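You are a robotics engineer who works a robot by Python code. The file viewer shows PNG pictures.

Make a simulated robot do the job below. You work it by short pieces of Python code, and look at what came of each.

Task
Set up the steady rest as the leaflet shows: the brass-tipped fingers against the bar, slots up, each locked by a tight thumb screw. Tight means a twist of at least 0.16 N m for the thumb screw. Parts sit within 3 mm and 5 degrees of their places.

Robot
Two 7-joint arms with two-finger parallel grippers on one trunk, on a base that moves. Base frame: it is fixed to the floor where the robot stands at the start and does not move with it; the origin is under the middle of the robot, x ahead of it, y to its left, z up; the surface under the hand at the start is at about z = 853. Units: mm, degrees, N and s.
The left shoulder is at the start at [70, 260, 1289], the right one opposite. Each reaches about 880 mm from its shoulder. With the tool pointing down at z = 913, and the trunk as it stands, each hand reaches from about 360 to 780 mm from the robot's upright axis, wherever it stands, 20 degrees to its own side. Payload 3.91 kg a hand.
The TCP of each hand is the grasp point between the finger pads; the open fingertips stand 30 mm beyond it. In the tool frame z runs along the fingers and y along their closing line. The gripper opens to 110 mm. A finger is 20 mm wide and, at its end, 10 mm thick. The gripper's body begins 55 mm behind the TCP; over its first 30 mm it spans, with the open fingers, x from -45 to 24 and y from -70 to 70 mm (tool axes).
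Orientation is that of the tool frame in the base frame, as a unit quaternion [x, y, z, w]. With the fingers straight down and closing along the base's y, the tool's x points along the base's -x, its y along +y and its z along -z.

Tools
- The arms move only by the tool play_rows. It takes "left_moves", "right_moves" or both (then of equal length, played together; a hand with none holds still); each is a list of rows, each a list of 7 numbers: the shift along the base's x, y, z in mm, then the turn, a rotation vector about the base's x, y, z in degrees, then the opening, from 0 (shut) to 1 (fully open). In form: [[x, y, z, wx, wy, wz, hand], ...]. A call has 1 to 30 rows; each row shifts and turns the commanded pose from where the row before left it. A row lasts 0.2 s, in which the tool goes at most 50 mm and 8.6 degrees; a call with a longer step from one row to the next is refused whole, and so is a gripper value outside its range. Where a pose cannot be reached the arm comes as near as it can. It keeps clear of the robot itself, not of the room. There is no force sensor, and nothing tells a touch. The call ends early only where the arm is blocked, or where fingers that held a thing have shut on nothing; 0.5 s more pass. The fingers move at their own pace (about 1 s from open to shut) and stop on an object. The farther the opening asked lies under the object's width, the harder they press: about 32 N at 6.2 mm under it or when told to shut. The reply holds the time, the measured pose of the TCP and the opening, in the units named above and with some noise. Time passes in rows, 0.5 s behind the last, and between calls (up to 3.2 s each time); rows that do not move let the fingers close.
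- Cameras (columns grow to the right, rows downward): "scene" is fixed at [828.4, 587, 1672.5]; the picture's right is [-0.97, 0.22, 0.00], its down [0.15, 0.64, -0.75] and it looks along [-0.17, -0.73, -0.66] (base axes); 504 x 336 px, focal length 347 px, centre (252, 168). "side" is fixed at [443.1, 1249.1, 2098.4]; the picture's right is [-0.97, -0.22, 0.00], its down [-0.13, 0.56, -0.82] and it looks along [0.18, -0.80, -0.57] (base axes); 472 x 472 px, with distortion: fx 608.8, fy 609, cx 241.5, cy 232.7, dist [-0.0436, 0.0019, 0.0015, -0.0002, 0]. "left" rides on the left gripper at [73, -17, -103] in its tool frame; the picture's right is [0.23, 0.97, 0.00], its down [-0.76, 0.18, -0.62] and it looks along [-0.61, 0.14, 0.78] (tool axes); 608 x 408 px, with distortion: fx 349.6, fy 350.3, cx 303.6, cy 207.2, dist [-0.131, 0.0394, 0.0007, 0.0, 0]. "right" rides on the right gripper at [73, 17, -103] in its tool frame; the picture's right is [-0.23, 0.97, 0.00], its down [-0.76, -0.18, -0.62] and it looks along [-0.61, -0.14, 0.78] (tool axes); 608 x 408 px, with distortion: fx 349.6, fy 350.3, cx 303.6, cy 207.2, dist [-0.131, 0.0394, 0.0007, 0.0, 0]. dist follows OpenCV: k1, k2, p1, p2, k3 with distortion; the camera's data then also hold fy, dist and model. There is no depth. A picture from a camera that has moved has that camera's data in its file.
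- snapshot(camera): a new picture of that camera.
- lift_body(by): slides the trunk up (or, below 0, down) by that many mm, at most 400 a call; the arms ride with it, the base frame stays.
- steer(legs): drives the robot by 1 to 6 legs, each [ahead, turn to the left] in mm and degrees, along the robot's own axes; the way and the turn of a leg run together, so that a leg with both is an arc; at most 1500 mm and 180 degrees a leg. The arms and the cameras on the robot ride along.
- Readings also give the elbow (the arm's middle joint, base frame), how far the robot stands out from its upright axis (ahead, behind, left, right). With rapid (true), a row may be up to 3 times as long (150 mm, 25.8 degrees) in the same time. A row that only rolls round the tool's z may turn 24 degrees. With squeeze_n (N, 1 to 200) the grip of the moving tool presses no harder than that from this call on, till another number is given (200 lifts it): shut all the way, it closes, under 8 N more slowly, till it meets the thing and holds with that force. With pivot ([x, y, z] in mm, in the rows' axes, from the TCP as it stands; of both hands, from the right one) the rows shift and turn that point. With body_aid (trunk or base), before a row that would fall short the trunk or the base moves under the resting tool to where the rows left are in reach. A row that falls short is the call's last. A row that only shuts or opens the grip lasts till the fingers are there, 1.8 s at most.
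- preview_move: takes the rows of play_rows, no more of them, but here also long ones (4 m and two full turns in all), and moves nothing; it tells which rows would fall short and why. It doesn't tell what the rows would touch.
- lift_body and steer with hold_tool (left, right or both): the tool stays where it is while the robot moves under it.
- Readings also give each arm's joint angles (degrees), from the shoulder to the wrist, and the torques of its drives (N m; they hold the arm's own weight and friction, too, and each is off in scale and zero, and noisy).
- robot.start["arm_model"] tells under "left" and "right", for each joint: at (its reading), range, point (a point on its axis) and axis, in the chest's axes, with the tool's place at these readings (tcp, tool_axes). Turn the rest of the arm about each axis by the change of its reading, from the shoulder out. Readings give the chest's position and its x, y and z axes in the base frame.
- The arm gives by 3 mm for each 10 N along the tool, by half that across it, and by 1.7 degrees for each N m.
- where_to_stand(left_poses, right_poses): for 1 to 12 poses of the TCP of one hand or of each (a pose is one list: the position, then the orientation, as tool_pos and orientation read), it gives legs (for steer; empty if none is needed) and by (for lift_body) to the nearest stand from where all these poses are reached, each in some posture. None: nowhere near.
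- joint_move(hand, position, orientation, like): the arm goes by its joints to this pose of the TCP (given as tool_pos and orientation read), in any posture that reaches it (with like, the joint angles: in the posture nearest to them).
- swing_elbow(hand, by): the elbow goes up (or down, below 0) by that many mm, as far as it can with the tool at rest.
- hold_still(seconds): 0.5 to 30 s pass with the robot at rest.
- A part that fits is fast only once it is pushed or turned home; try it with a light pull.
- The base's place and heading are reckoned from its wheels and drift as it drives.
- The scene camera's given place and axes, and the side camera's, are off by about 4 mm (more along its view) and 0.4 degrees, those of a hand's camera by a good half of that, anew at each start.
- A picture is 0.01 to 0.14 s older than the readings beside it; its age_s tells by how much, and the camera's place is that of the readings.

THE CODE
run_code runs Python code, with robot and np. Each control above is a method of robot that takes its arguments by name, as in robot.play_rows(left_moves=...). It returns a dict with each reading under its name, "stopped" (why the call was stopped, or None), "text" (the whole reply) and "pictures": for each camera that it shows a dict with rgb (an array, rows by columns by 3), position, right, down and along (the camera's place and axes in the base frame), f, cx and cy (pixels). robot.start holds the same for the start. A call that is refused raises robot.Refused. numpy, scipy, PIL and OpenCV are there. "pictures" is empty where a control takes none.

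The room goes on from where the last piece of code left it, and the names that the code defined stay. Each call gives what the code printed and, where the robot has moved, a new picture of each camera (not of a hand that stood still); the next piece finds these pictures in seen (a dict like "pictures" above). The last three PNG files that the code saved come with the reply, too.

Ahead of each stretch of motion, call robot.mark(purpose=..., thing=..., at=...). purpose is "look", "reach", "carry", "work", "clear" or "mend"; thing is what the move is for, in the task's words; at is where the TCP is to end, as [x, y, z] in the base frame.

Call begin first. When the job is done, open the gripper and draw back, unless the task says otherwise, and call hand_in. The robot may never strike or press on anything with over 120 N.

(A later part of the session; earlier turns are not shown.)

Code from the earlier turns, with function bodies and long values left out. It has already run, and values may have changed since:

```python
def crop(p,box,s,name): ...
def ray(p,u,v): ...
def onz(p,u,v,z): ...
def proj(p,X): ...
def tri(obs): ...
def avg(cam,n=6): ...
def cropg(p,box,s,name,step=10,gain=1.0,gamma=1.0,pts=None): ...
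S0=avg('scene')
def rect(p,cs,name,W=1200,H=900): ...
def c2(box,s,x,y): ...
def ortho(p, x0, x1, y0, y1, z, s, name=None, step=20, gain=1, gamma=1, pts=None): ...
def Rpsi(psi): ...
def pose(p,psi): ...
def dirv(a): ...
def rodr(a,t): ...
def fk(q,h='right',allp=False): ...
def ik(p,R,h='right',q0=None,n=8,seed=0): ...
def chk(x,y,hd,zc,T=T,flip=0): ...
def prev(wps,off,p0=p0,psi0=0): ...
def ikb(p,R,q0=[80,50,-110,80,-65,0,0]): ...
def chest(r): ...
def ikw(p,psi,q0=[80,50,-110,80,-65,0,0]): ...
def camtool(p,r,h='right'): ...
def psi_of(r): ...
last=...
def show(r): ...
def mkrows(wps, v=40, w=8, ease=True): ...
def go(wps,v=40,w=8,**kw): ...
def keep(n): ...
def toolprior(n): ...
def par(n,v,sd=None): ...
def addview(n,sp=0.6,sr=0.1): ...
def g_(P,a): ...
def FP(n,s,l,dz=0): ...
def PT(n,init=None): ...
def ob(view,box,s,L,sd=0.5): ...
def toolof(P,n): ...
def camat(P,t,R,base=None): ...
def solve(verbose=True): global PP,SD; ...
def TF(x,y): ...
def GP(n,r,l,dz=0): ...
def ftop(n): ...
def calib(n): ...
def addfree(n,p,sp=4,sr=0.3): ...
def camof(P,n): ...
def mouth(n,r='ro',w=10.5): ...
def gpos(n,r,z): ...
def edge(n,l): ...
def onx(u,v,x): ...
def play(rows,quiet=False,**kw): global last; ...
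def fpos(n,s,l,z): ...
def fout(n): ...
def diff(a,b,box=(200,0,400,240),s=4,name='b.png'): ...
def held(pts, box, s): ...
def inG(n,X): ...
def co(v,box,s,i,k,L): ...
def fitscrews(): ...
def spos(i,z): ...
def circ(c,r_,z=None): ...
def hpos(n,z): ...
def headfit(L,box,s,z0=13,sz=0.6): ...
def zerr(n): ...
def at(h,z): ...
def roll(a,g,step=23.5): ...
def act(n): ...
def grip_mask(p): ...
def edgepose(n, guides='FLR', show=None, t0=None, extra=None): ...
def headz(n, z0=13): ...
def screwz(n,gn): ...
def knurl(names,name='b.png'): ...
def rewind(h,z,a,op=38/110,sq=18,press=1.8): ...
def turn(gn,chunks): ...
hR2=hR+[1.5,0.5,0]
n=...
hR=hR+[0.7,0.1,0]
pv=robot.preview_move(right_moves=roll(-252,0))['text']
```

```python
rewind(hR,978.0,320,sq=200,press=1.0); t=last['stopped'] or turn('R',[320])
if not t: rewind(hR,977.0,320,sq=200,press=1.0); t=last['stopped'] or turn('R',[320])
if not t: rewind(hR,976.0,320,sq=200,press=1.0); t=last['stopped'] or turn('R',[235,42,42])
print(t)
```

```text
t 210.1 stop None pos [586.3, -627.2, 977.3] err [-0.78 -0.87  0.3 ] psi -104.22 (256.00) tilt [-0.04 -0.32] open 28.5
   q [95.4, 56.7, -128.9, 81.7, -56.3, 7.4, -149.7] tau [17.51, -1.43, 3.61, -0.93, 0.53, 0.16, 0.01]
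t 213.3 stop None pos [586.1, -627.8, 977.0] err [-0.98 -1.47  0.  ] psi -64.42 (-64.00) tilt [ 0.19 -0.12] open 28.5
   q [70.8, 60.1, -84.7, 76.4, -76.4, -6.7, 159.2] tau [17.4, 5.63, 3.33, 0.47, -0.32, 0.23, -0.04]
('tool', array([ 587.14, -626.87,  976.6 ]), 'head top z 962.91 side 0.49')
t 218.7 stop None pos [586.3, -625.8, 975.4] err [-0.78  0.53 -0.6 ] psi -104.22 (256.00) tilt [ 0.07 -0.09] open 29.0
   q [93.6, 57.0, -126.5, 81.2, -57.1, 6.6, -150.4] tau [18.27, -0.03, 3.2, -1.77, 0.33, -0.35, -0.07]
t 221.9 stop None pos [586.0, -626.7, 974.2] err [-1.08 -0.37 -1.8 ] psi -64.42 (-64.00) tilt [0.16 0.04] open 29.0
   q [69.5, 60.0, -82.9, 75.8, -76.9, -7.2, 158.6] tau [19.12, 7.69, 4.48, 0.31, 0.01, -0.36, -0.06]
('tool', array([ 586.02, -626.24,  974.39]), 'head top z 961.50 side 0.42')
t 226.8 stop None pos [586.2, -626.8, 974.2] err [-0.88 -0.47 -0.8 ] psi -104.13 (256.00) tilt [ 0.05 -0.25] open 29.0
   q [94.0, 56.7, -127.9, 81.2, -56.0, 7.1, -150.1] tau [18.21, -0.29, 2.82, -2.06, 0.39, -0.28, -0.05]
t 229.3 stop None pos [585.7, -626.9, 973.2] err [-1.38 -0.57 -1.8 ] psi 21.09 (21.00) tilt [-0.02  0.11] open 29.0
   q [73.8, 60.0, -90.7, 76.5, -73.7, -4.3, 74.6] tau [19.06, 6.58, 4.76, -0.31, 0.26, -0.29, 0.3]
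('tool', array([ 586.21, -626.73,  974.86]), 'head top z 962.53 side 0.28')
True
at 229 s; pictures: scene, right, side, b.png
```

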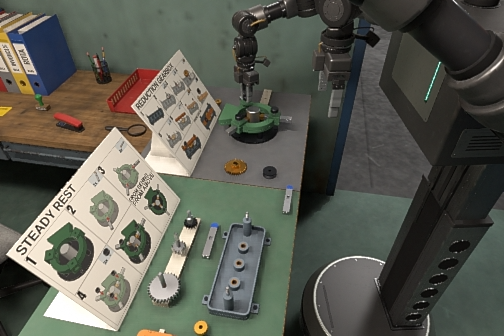

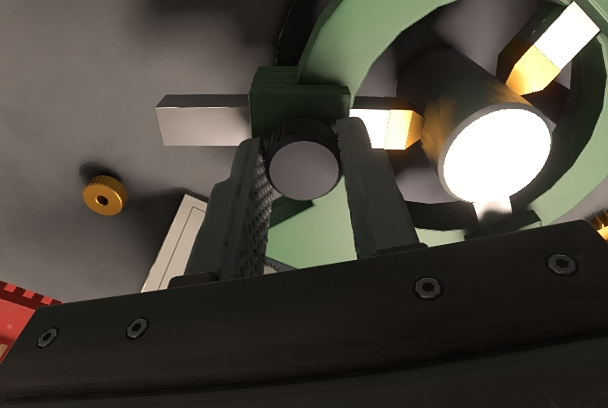

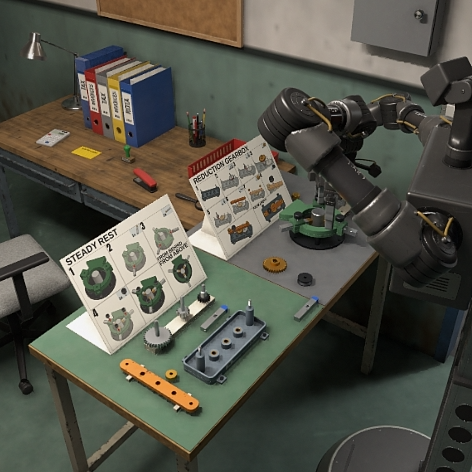

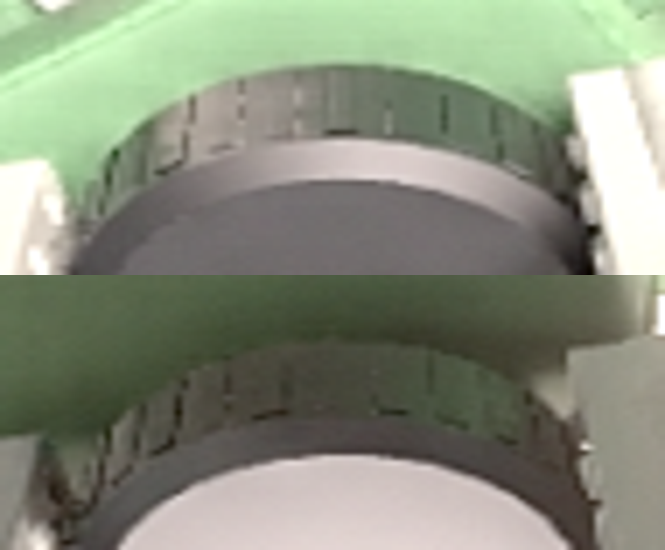

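```python
end=np.array([520,-580,1110.])
robot.mark(purpose='clear',thing='steady rest',at=list(map(float,end)))
rows=[[0,0,0,0,0,0,0.4]]*2+mkrows([(at(hR,986),21,0.4,11),(at(hR,1008),21,0.6,22),(end,21,1.0,28)])
print(robot.preview_move(right_moves=rows)['text'])
r=play(rows); keep('end')
c=calib('end')
cropg(c,(140,0,480,280),4,'a.png',20,gamma=0.75,pts=[np.array([GP(g,149.6,l,10.3)(PP) for l in (-10,10)]) for g in 'FLR']+[circ(hpos(g,961.5),12.95) for g in 'FLR'])
S3=avg('scene'); cropg(S3,(205,75,310,155),10,'b.png',20)
cropg({'rgb':128+1.5*(S3['rgb']-S0['rgb'])},(0,40,340,336),3.5,'c.png',50)
```

```text
every row is in reach
t 231.9 stop None pos [519.0, -580.3, 1106.5] err [-1.  -0.3 -3.5] psi 20.39 (21.00) tilt [-0.02  0.11] open 109.7
   q [113.4, 69.8, -120.7, 109.7, -79.3, 4.5, 97.5] tau [14.91, -5.28, 4.96, -1.28, 0.12, -0.11, -0.12]
at 232 s; pictures: scene, right, side, a.png, b.png, c.png
```

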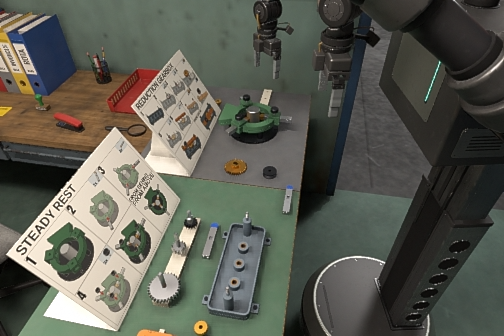

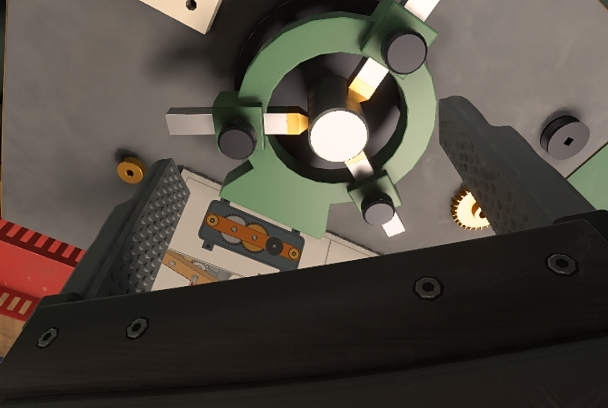

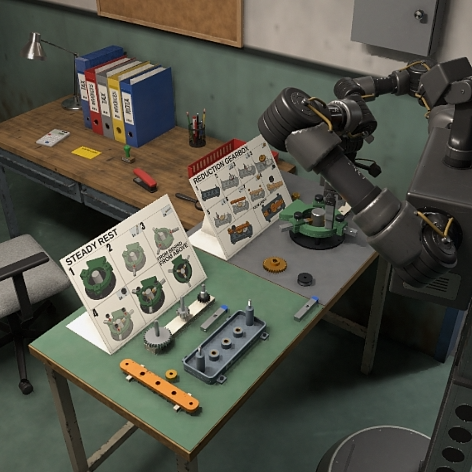

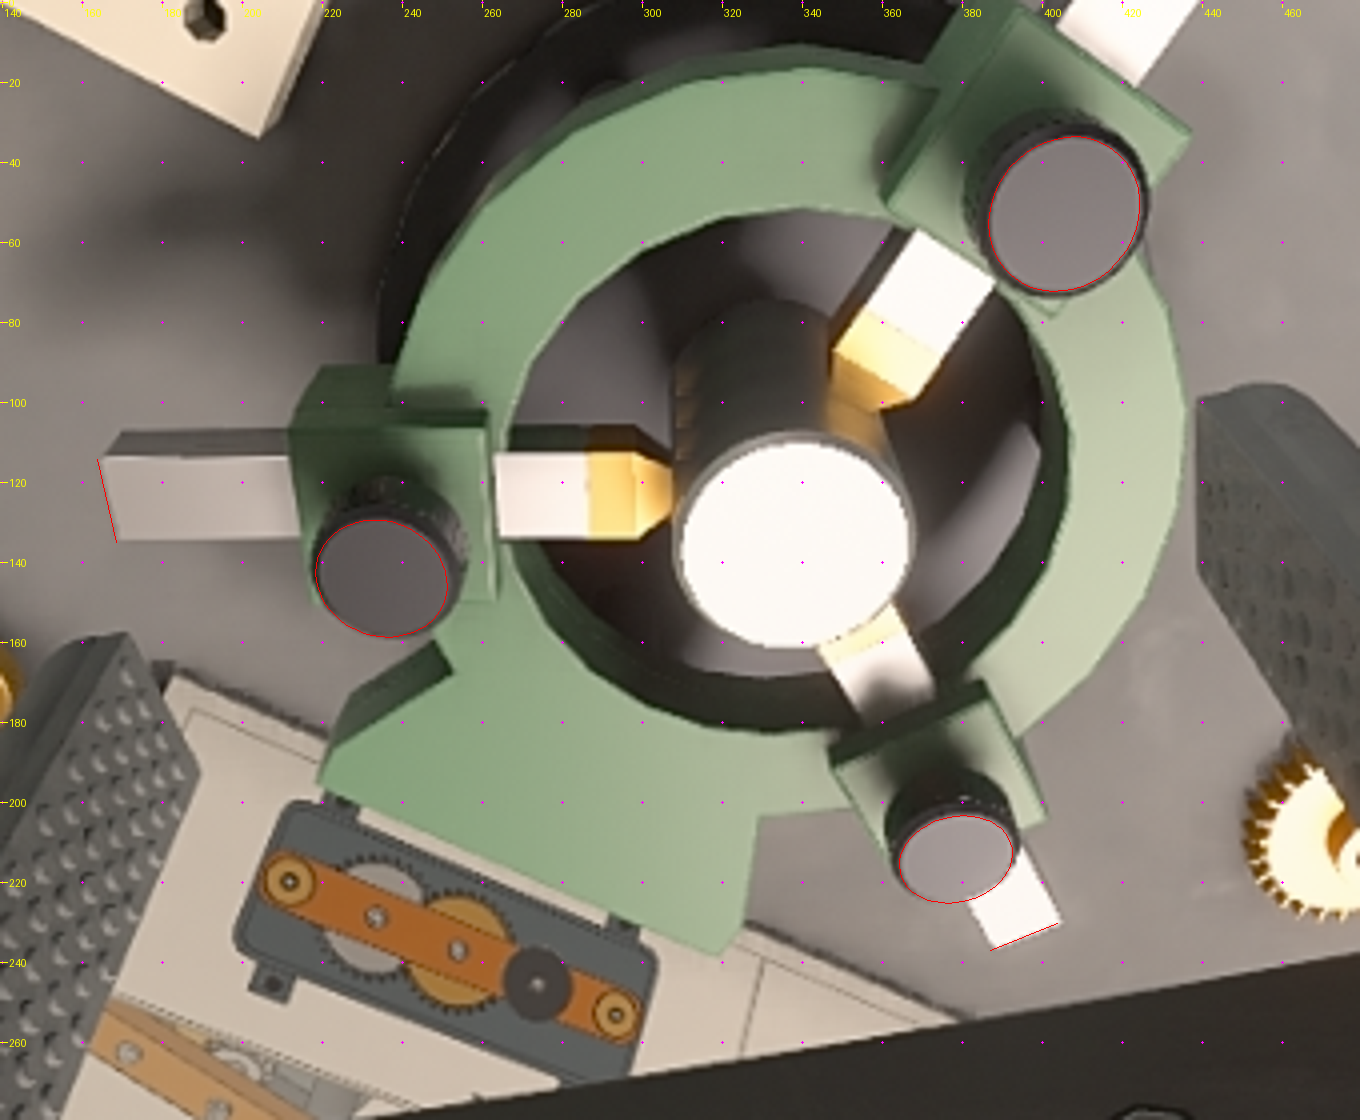

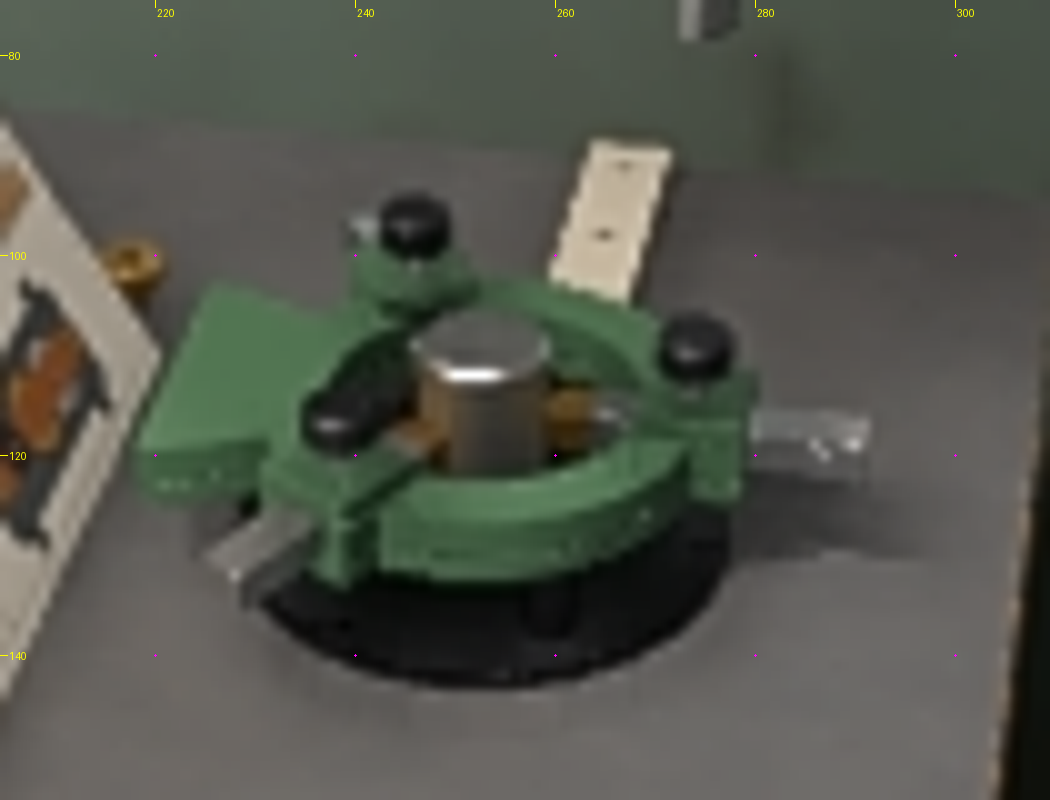

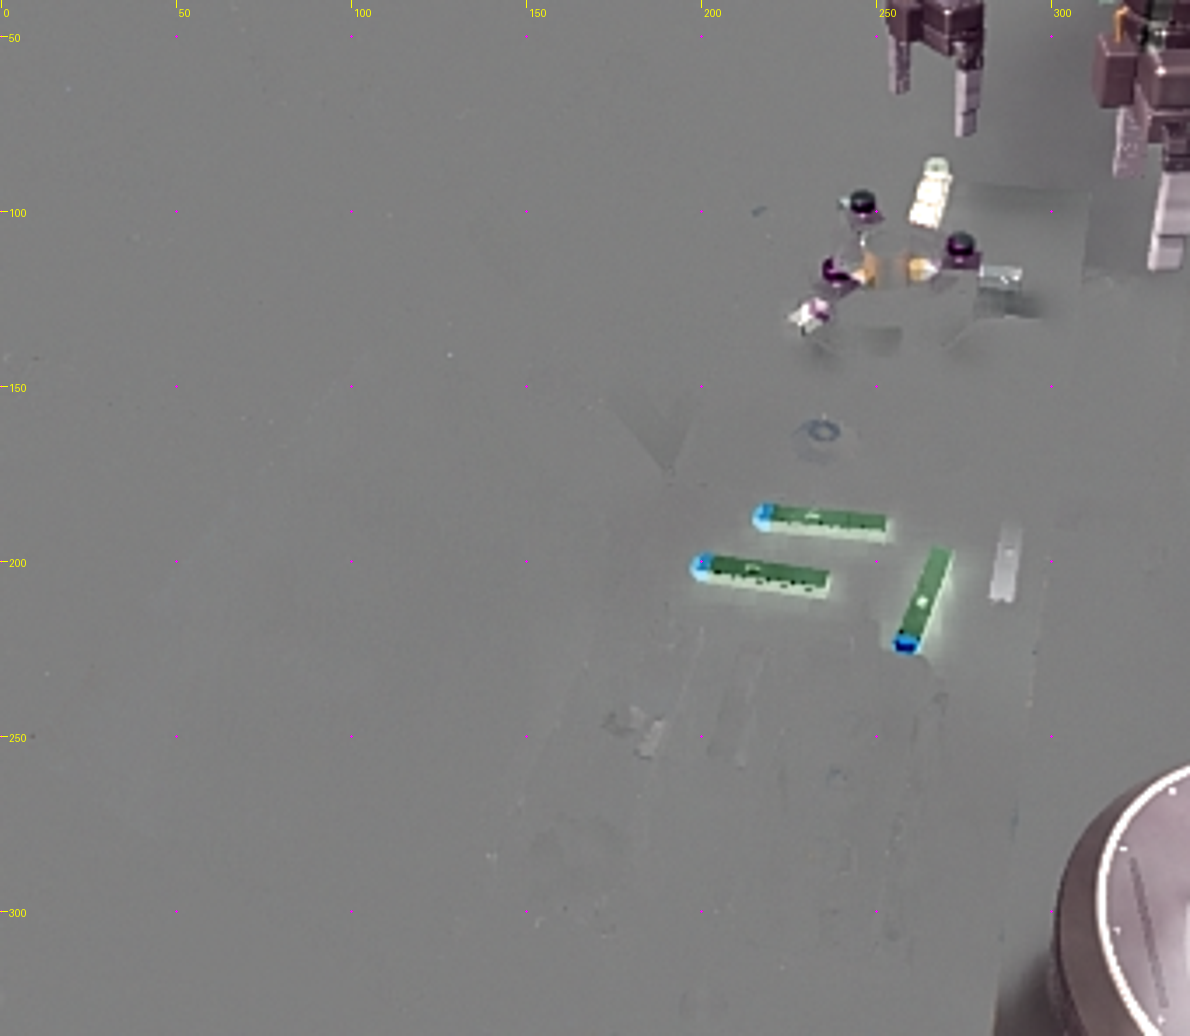

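Request:
hand_in()

```text
Handed in.
```

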